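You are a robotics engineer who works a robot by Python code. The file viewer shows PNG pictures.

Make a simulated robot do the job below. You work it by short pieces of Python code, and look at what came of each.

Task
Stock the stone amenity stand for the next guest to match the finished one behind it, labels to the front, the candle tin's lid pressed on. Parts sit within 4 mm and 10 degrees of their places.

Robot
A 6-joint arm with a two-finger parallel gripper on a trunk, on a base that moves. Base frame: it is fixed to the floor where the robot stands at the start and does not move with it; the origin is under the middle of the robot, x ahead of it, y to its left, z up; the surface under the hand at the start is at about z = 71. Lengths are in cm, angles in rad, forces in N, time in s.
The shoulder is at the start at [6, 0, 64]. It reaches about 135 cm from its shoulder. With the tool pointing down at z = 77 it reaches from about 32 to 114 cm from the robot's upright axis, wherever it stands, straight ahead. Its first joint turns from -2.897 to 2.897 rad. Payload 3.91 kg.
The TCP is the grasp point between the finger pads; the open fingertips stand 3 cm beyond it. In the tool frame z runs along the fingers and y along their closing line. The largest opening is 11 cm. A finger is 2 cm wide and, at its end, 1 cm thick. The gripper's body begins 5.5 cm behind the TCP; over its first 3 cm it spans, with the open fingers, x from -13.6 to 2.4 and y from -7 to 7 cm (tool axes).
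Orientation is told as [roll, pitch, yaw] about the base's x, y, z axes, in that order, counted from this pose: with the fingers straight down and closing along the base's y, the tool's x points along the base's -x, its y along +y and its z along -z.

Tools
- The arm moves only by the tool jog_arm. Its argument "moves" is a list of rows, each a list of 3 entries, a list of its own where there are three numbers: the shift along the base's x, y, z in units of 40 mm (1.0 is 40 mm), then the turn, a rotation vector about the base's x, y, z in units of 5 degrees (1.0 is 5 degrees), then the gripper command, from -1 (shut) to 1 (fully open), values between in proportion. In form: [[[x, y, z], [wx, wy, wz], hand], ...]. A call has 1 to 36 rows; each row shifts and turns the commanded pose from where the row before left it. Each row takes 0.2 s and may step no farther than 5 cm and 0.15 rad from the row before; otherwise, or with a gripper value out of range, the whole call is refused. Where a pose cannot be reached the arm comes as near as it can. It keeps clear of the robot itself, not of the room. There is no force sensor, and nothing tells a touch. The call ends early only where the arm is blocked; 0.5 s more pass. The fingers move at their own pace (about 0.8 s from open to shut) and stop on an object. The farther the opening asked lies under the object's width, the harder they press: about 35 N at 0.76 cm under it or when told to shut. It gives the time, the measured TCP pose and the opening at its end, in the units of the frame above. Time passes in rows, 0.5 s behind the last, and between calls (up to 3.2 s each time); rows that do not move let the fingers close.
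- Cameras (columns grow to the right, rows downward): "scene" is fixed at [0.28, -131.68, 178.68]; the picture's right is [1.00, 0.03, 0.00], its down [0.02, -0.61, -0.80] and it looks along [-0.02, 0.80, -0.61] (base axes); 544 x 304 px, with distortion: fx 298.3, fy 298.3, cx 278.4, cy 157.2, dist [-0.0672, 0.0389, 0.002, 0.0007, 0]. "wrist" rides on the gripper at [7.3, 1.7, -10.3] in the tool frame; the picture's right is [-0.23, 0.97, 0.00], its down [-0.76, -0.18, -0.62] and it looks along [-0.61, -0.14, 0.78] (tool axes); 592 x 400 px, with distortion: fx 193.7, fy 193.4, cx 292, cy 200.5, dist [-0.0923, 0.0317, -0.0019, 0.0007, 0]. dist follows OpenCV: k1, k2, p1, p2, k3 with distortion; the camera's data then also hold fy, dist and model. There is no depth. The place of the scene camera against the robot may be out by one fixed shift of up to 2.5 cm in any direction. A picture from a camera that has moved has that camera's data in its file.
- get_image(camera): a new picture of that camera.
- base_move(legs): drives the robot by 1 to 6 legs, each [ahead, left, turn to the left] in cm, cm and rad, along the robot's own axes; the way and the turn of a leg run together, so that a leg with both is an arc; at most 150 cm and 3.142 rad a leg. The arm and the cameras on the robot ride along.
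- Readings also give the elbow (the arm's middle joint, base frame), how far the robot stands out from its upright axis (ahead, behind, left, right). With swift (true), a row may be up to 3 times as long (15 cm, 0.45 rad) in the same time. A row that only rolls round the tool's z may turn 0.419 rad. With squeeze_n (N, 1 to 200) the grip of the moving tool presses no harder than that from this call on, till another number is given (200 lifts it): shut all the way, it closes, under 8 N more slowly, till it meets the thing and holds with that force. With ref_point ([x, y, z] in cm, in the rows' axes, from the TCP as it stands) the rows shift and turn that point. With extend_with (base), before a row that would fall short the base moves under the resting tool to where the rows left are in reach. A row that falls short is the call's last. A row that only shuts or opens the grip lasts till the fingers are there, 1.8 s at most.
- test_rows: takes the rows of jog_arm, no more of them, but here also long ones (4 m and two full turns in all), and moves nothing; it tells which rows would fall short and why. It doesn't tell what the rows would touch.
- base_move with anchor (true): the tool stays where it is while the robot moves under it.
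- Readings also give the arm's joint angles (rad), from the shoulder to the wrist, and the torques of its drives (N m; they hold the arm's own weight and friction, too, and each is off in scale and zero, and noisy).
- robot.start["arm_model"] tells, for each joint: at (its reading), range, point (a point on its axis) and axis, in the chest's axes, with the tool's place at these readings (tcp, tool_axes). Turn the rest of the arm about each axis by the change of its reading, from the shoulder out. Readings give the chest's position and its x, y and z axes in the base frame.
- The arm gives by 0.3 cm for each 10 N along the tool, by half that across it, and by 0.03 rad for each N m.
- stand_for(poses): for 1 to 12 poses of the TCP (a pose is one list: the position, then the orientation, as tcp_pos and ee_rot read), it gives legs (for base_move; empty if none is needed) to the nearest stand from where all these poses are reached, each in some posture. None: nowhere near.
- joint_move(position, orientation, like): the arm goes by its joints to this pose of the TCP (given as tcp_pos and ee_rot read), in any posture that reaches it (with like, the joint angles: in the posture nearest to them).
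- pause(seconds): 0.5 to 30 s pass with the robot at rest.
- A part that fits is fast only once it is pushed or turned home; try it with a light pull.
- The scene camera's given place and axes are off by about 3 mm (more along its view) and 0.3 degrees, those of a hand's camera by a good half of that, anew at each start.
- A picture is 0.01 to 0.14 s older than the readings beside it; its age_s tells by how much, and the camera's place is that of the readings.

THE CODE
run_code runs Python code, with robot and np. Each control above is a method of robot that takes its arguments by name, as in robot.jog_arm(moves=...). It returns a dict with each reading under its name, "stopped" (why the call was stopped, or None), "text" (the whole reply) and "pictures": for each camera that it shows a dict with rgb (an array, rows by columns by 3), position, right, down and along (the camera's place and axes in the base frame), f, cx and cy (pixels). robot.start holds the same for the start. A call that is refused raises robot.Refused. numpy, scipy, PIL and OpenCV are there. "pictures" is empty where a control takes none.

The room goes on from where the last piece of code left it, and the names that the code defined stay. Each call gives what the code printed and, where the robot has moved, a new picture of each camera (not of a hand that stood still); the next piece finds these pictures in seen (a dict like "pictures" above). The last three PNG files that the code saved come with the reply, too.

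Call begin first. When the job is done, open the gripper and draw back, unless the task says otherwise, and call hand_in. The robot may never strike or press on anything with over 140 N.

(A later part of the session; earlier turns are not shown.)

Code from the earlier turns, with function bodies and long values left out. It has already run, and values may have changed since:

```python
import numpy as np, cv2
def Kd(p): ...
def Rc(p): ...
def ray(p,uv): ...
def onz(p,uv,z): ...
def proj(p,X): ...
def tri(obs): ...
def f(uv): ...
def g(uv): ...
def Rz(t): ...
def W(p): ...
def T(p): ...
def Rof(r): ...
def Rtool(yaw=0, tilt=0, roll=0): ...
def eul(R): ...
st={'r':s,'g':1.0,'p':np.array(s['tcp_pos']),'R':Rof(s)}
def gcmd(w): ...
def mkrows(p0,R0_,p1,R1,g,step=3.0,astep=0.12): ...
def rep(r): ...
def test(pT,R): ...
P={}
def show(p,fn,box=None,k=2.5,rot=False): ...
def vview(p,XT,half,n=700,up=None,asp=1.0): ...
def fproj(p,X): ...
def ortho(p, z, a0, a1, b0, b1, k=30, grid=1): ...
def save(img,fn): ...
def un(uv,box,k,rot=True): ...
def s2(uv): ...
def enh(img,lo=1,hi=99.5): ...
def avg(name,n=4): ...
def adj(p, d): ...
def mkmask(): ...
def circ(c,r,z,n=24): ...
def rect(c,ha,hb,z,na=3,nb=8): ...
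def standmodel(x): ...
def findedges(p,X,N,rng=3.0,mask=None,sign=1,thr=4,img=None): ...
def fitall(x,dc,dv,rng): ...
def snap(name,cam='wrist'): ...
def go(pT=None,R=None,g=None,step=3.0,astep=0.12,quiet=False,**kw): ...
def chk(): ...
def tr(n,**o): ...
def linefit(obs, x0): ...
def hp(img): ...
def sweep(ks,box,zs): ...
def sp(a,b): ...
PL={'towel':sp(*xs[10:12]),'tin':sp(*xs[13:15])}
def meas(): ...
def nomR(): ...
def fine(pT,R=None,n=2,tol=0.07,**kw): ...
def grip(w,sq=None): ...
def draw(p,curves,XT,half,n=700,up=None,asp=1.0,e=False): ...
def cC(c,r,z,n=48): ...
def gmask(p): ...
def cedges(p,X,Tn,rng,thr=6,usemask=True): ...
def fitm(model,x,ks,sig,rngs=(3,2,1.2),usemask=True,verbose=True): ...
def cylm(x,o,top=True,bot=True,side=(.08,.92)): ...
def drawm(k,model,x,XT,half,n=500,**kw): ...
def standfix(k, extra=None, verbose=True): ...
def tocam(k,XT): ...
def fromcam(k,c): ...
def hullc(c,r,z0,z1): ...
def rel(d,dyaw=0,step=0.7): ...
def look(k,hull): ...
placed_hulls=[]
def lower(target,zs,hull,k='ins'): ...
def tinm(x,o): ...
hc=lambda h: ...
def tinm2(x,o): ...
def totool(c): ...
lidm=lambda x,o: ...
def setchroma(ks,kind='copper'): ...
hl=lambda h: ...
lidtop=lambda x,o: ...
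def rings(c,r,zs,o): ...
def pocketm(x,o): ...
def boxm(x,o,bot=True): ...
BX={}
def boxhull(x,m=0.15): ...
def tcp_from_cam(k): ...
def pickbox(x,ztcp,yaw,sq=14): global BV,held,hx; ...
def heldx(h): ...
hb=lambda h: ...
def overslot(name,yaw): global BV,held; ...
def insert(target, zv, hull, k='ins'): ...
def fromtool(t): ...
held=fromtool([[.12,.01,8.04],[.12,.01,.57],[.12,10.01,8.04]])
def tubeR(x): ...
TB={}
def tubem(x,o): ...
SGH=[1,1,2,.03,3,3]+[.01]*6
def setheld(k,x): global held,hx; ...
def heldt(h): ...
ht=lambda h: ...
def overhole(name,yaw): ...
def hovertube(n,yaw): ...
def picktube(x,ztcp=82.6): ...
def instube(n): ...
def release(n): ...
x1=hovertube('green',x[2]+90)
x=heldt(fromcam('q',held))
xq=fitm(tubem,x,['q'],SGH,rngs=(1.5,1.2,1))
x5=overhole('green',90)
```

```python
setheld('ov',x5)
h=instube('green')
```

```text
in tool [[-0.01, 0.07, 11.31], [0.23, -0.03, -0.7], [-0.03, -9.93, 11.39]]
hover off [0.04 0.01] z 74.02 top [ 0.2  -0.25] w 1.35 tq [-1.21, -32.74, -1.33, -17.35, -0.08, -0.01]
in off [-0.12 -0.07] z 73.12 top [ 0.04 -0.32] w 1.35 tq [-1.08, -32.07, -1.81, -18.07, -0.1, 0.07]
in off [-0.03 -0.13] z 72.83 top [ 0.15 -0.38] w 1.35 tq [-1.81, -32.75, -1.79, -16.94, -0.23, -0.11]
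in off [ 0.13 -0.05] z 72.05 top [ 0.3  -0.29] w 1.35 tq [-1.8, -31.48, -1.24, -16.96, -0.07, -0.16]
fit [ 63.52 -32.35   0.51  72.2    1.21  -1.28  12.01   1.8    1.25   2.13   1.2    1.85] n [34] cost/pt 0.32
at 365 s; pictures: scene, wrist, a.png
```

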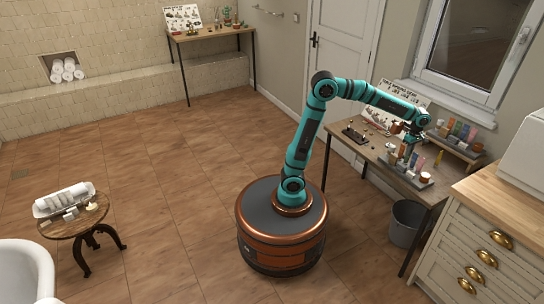

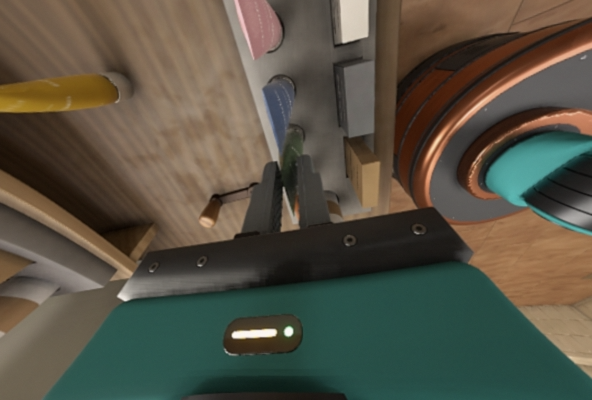

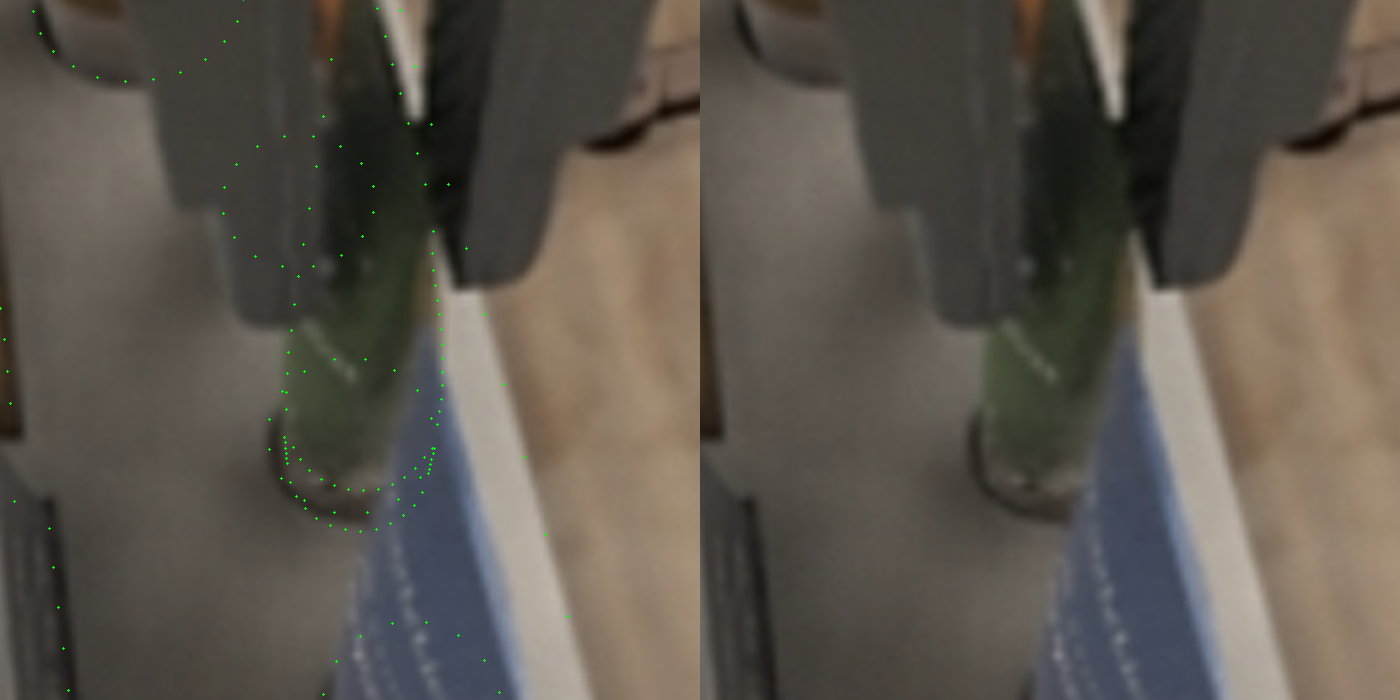

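```python
rel([-.06,0.03,0]);grip(3.4);rel([0,0,3],step=1);rel([0,0,6],step=2)
placed_hulls.append(np.vstack([cC(PL['green'],1.4,73.5,16),cC(PL['green'],1.8,84.3,16)]))
go([68,-36,94],Rtool(0,0),g=1.0,quiet=True);snap('z1');standfix('z1',placed_hulls)
go([58,-28,92],Rtool(0,10),quiet=True);snap('z2');standfix('z2',placed_hulls)
go([58,-44,92],Rtool(0,10),quiet=True);snap('z3');standfix('z3',placed_hulls)
go([50,-37,91],Rtool(0,32),quiet=True);snap('z4');standfix('z4',placed_hulls)
save(vview(P['z4'],[60,-35.3,77],19,1400,asp=0.65)['rgb'],'a.png')
save(np.vstack([ortho(P['z1'],84.15,60,67,-46,-24,k=60),ortho(P['z1'],77,53,61,-46,-24,k=60)]),'b.png')
```

```text
t 366.0 tcpT [ 63.44 -32.44  83.58] err [-0.12 -0.03 -0.04] rerr [-0.06  0.23  0.21] w 3.44 stop None
standfix [ 0.03 -0.03 -0.04  0.09  0.07  0.02] n 11 cost/pt 0.12
standfix [ 0.    0.01 -0.06 -0.   -0.05  0.05] n 24 cost/pt 0.20
standfix [ 0.06  0.03 -0.03 -0.08  0.06  0.02] n 28 cost/pt 0.22
standfix [-0.01 -0.01  0.02  0.    0.02 -0.09] n 29 cost/pt 0.23
at 376 s; pictures: scene, wrist, a.png, b.png
```

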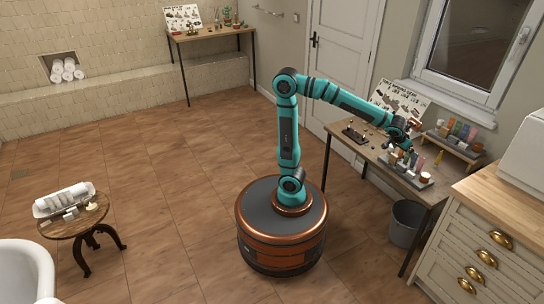

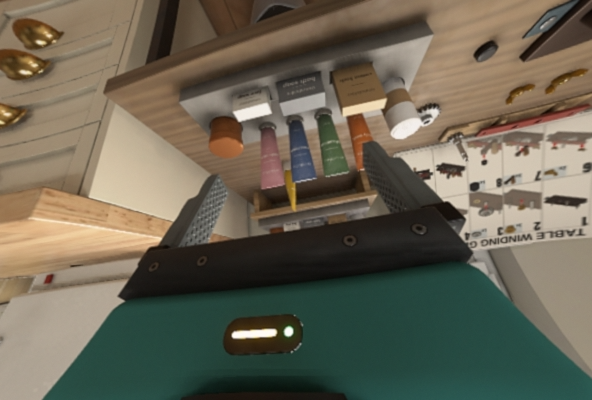

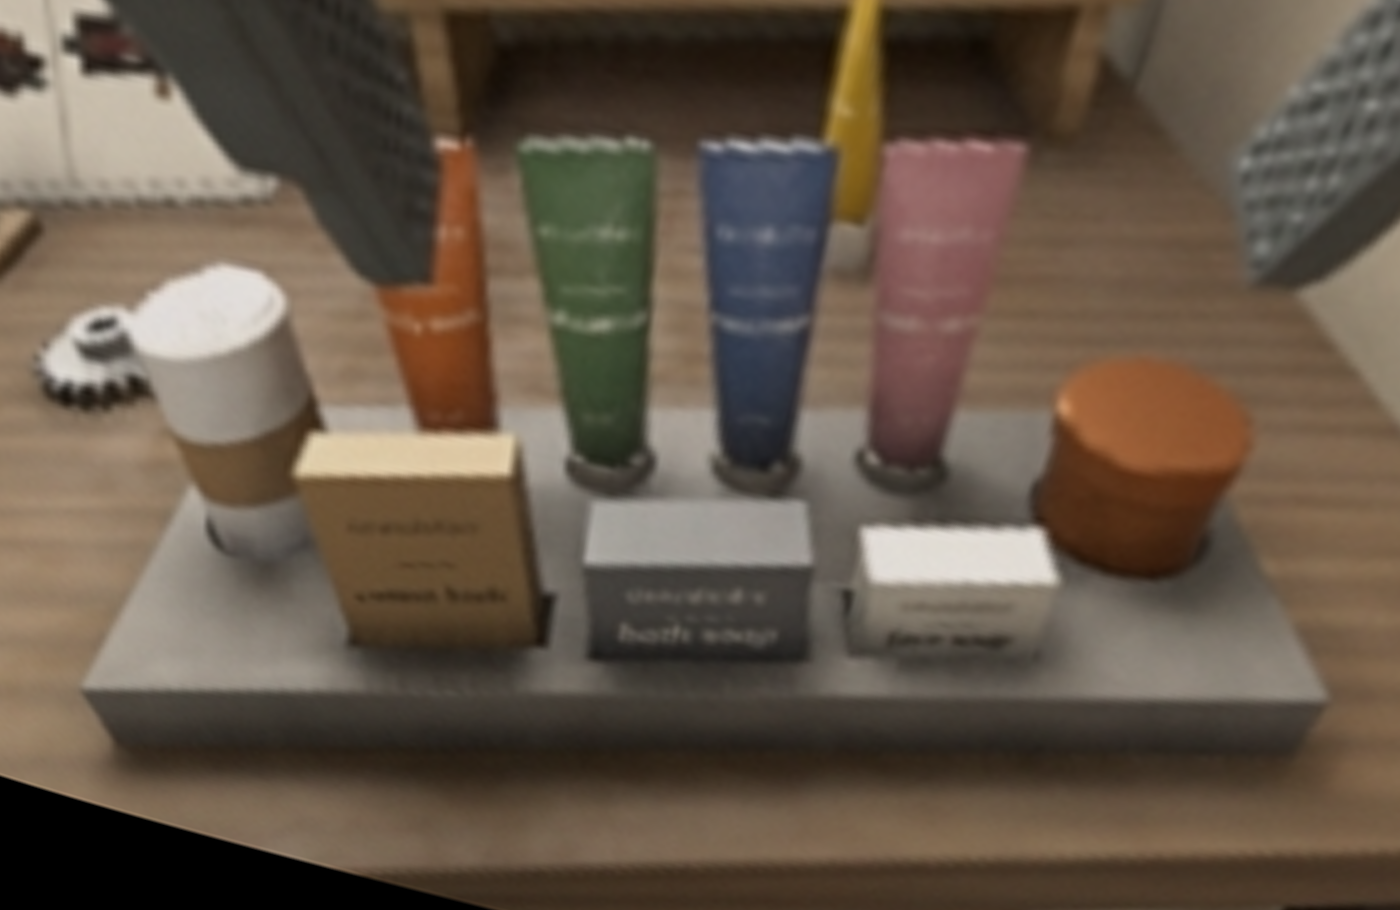

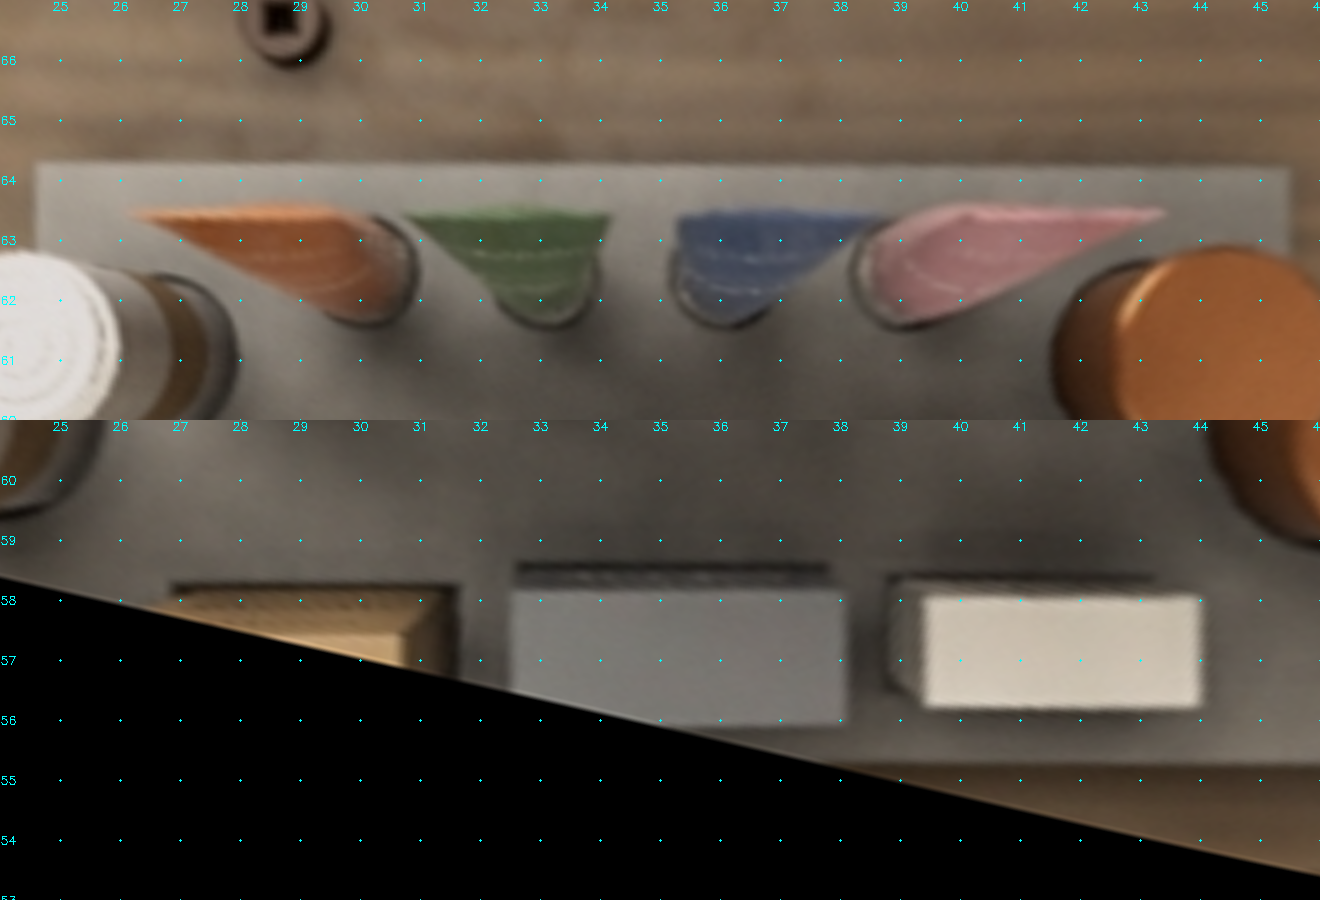

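```python
ks=['z1','z2','z3','z4']
def tubefin(x,o):
    X,Tn=tubem(x,o);return X[24:],Tn[24:]
for n in['orange','green','blue','pink']:
    x=fitm(tubefin,[*PL[n],0,72.2,0,0,12.03,1.8,1.25,2.13,1.2,1.87],ks,[1,1,10,.5,2,2]+[.005]*6,rngs=(2,1.2,1),verbose=False)
    print(n,'off',x[:2]-PL[n],'yaw %.1f'%x[2],'rise %.2f'%(x[3]-71.16),'lean',x[4:6])
for n in['tan','grey','white']:
    b=BX[n];BV={}
    x=fitm(lambda x,o:boxm(x,o,False),[*PL[n],0,b[3],b[4],72.2,b[6]+1],ks,[1,1,10,.03,.03,.01,.5],rngs=(2,1.2,1),verbose=False)
    print(n,'off',x[:2]-PL[n],'yaw %.1f'%x[2],'rise %.2f'%(x[6]-b[6]))
x=fitm(lambda x,o:cylm(x,o,bot=False,side=(.3,.92)),[*PL['towel'],1.88,72.4,80.6],ks,[1,1,.02,.01,.5],verbose=False);print('towel',x[:2]-PL['towel'],x[4]-79.6)
x=fitm(pocketm,[*PL['tin'],73.58,4.05],ks,[1,1,.05,1],rngs=(1.5,1.2,1),verbose=False);print('tin',x[:2]-PL['tin'],x[3])
go([42,-30,104],Rtool(0,20),g=1.0)
r=robot.pause(seconds=2)
show(snap('zz'),'a.png',box=(80,0,560,260),k=3,rot=True)
show(snap('sx','scene'),'c.png',box=(330,70,510,210),k=6)
```

```text
orange off [ 0.06 -0.01] yaw -0.6 rise 1.05 lean [-0.78 -0.26]
green off [-0.01 -0.01] yaw -0.7 rise 1.33 lean [-0.24 -0.16]
blue off [-0.08 -0.01] yaw 0.8 rise 1.29 lean [0.22 0.08]
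pink off [-0.05 -0.03] yaw 2.2 rise 1.31 lean [-0.   -0.02]
tan off [-0.09  0.06] yaw 0.1 rise 1.02
grey off [-0.02 -0.  ] yaw 0.4 rise 1.04
white off [ 0.01 -0.12] yaw -0.2 rise 0.94
towel [ 0.03 -0.01] 1.0736736437705758
tin [-0.05  0.04] 3.9205724399827893
t 378.0 tcpT [ 42.04 -30.15 103.93] err [ 0.04 -0.15 -0.07] rerr [0.05 0.   0.16] w 10.98 stop None
at 380 s; pictures: scene, wrist, a.png, c.png
```

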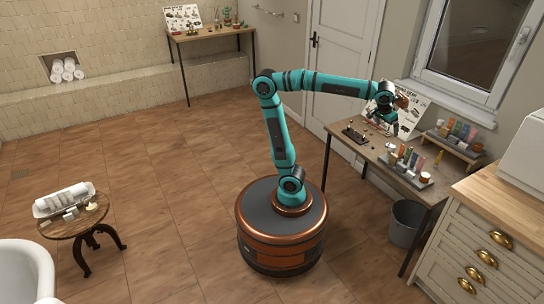

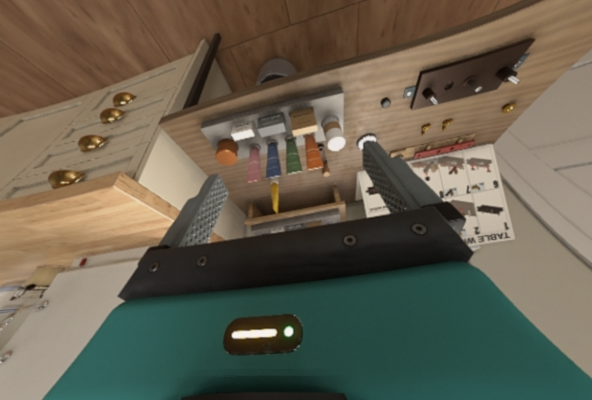

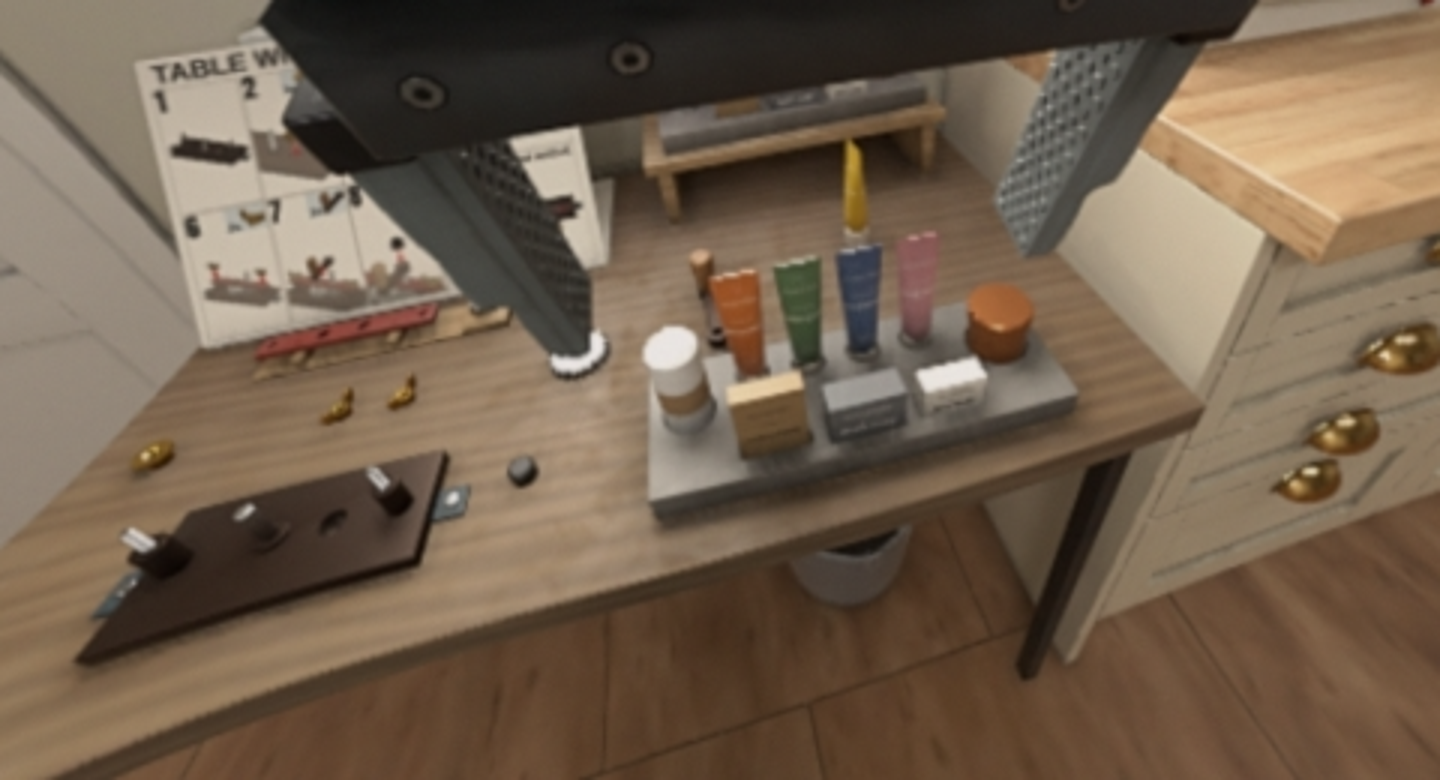

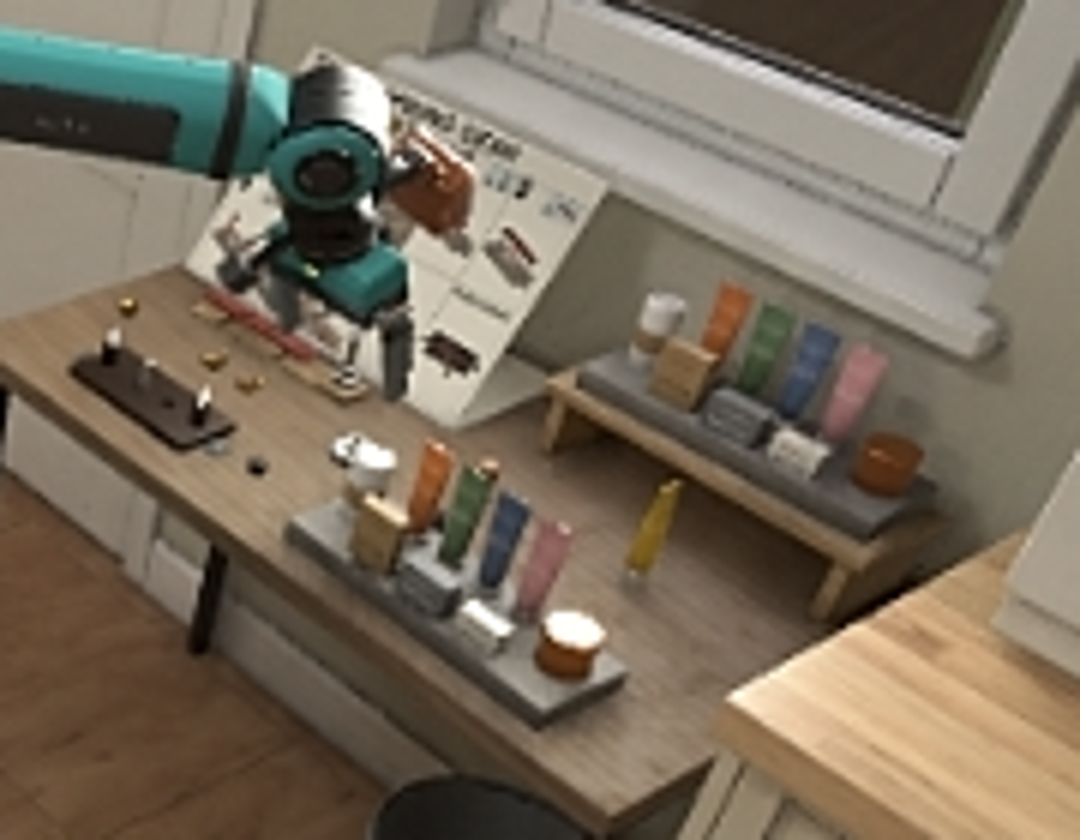

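Request:
hand_in()

```text
Handed in.
```

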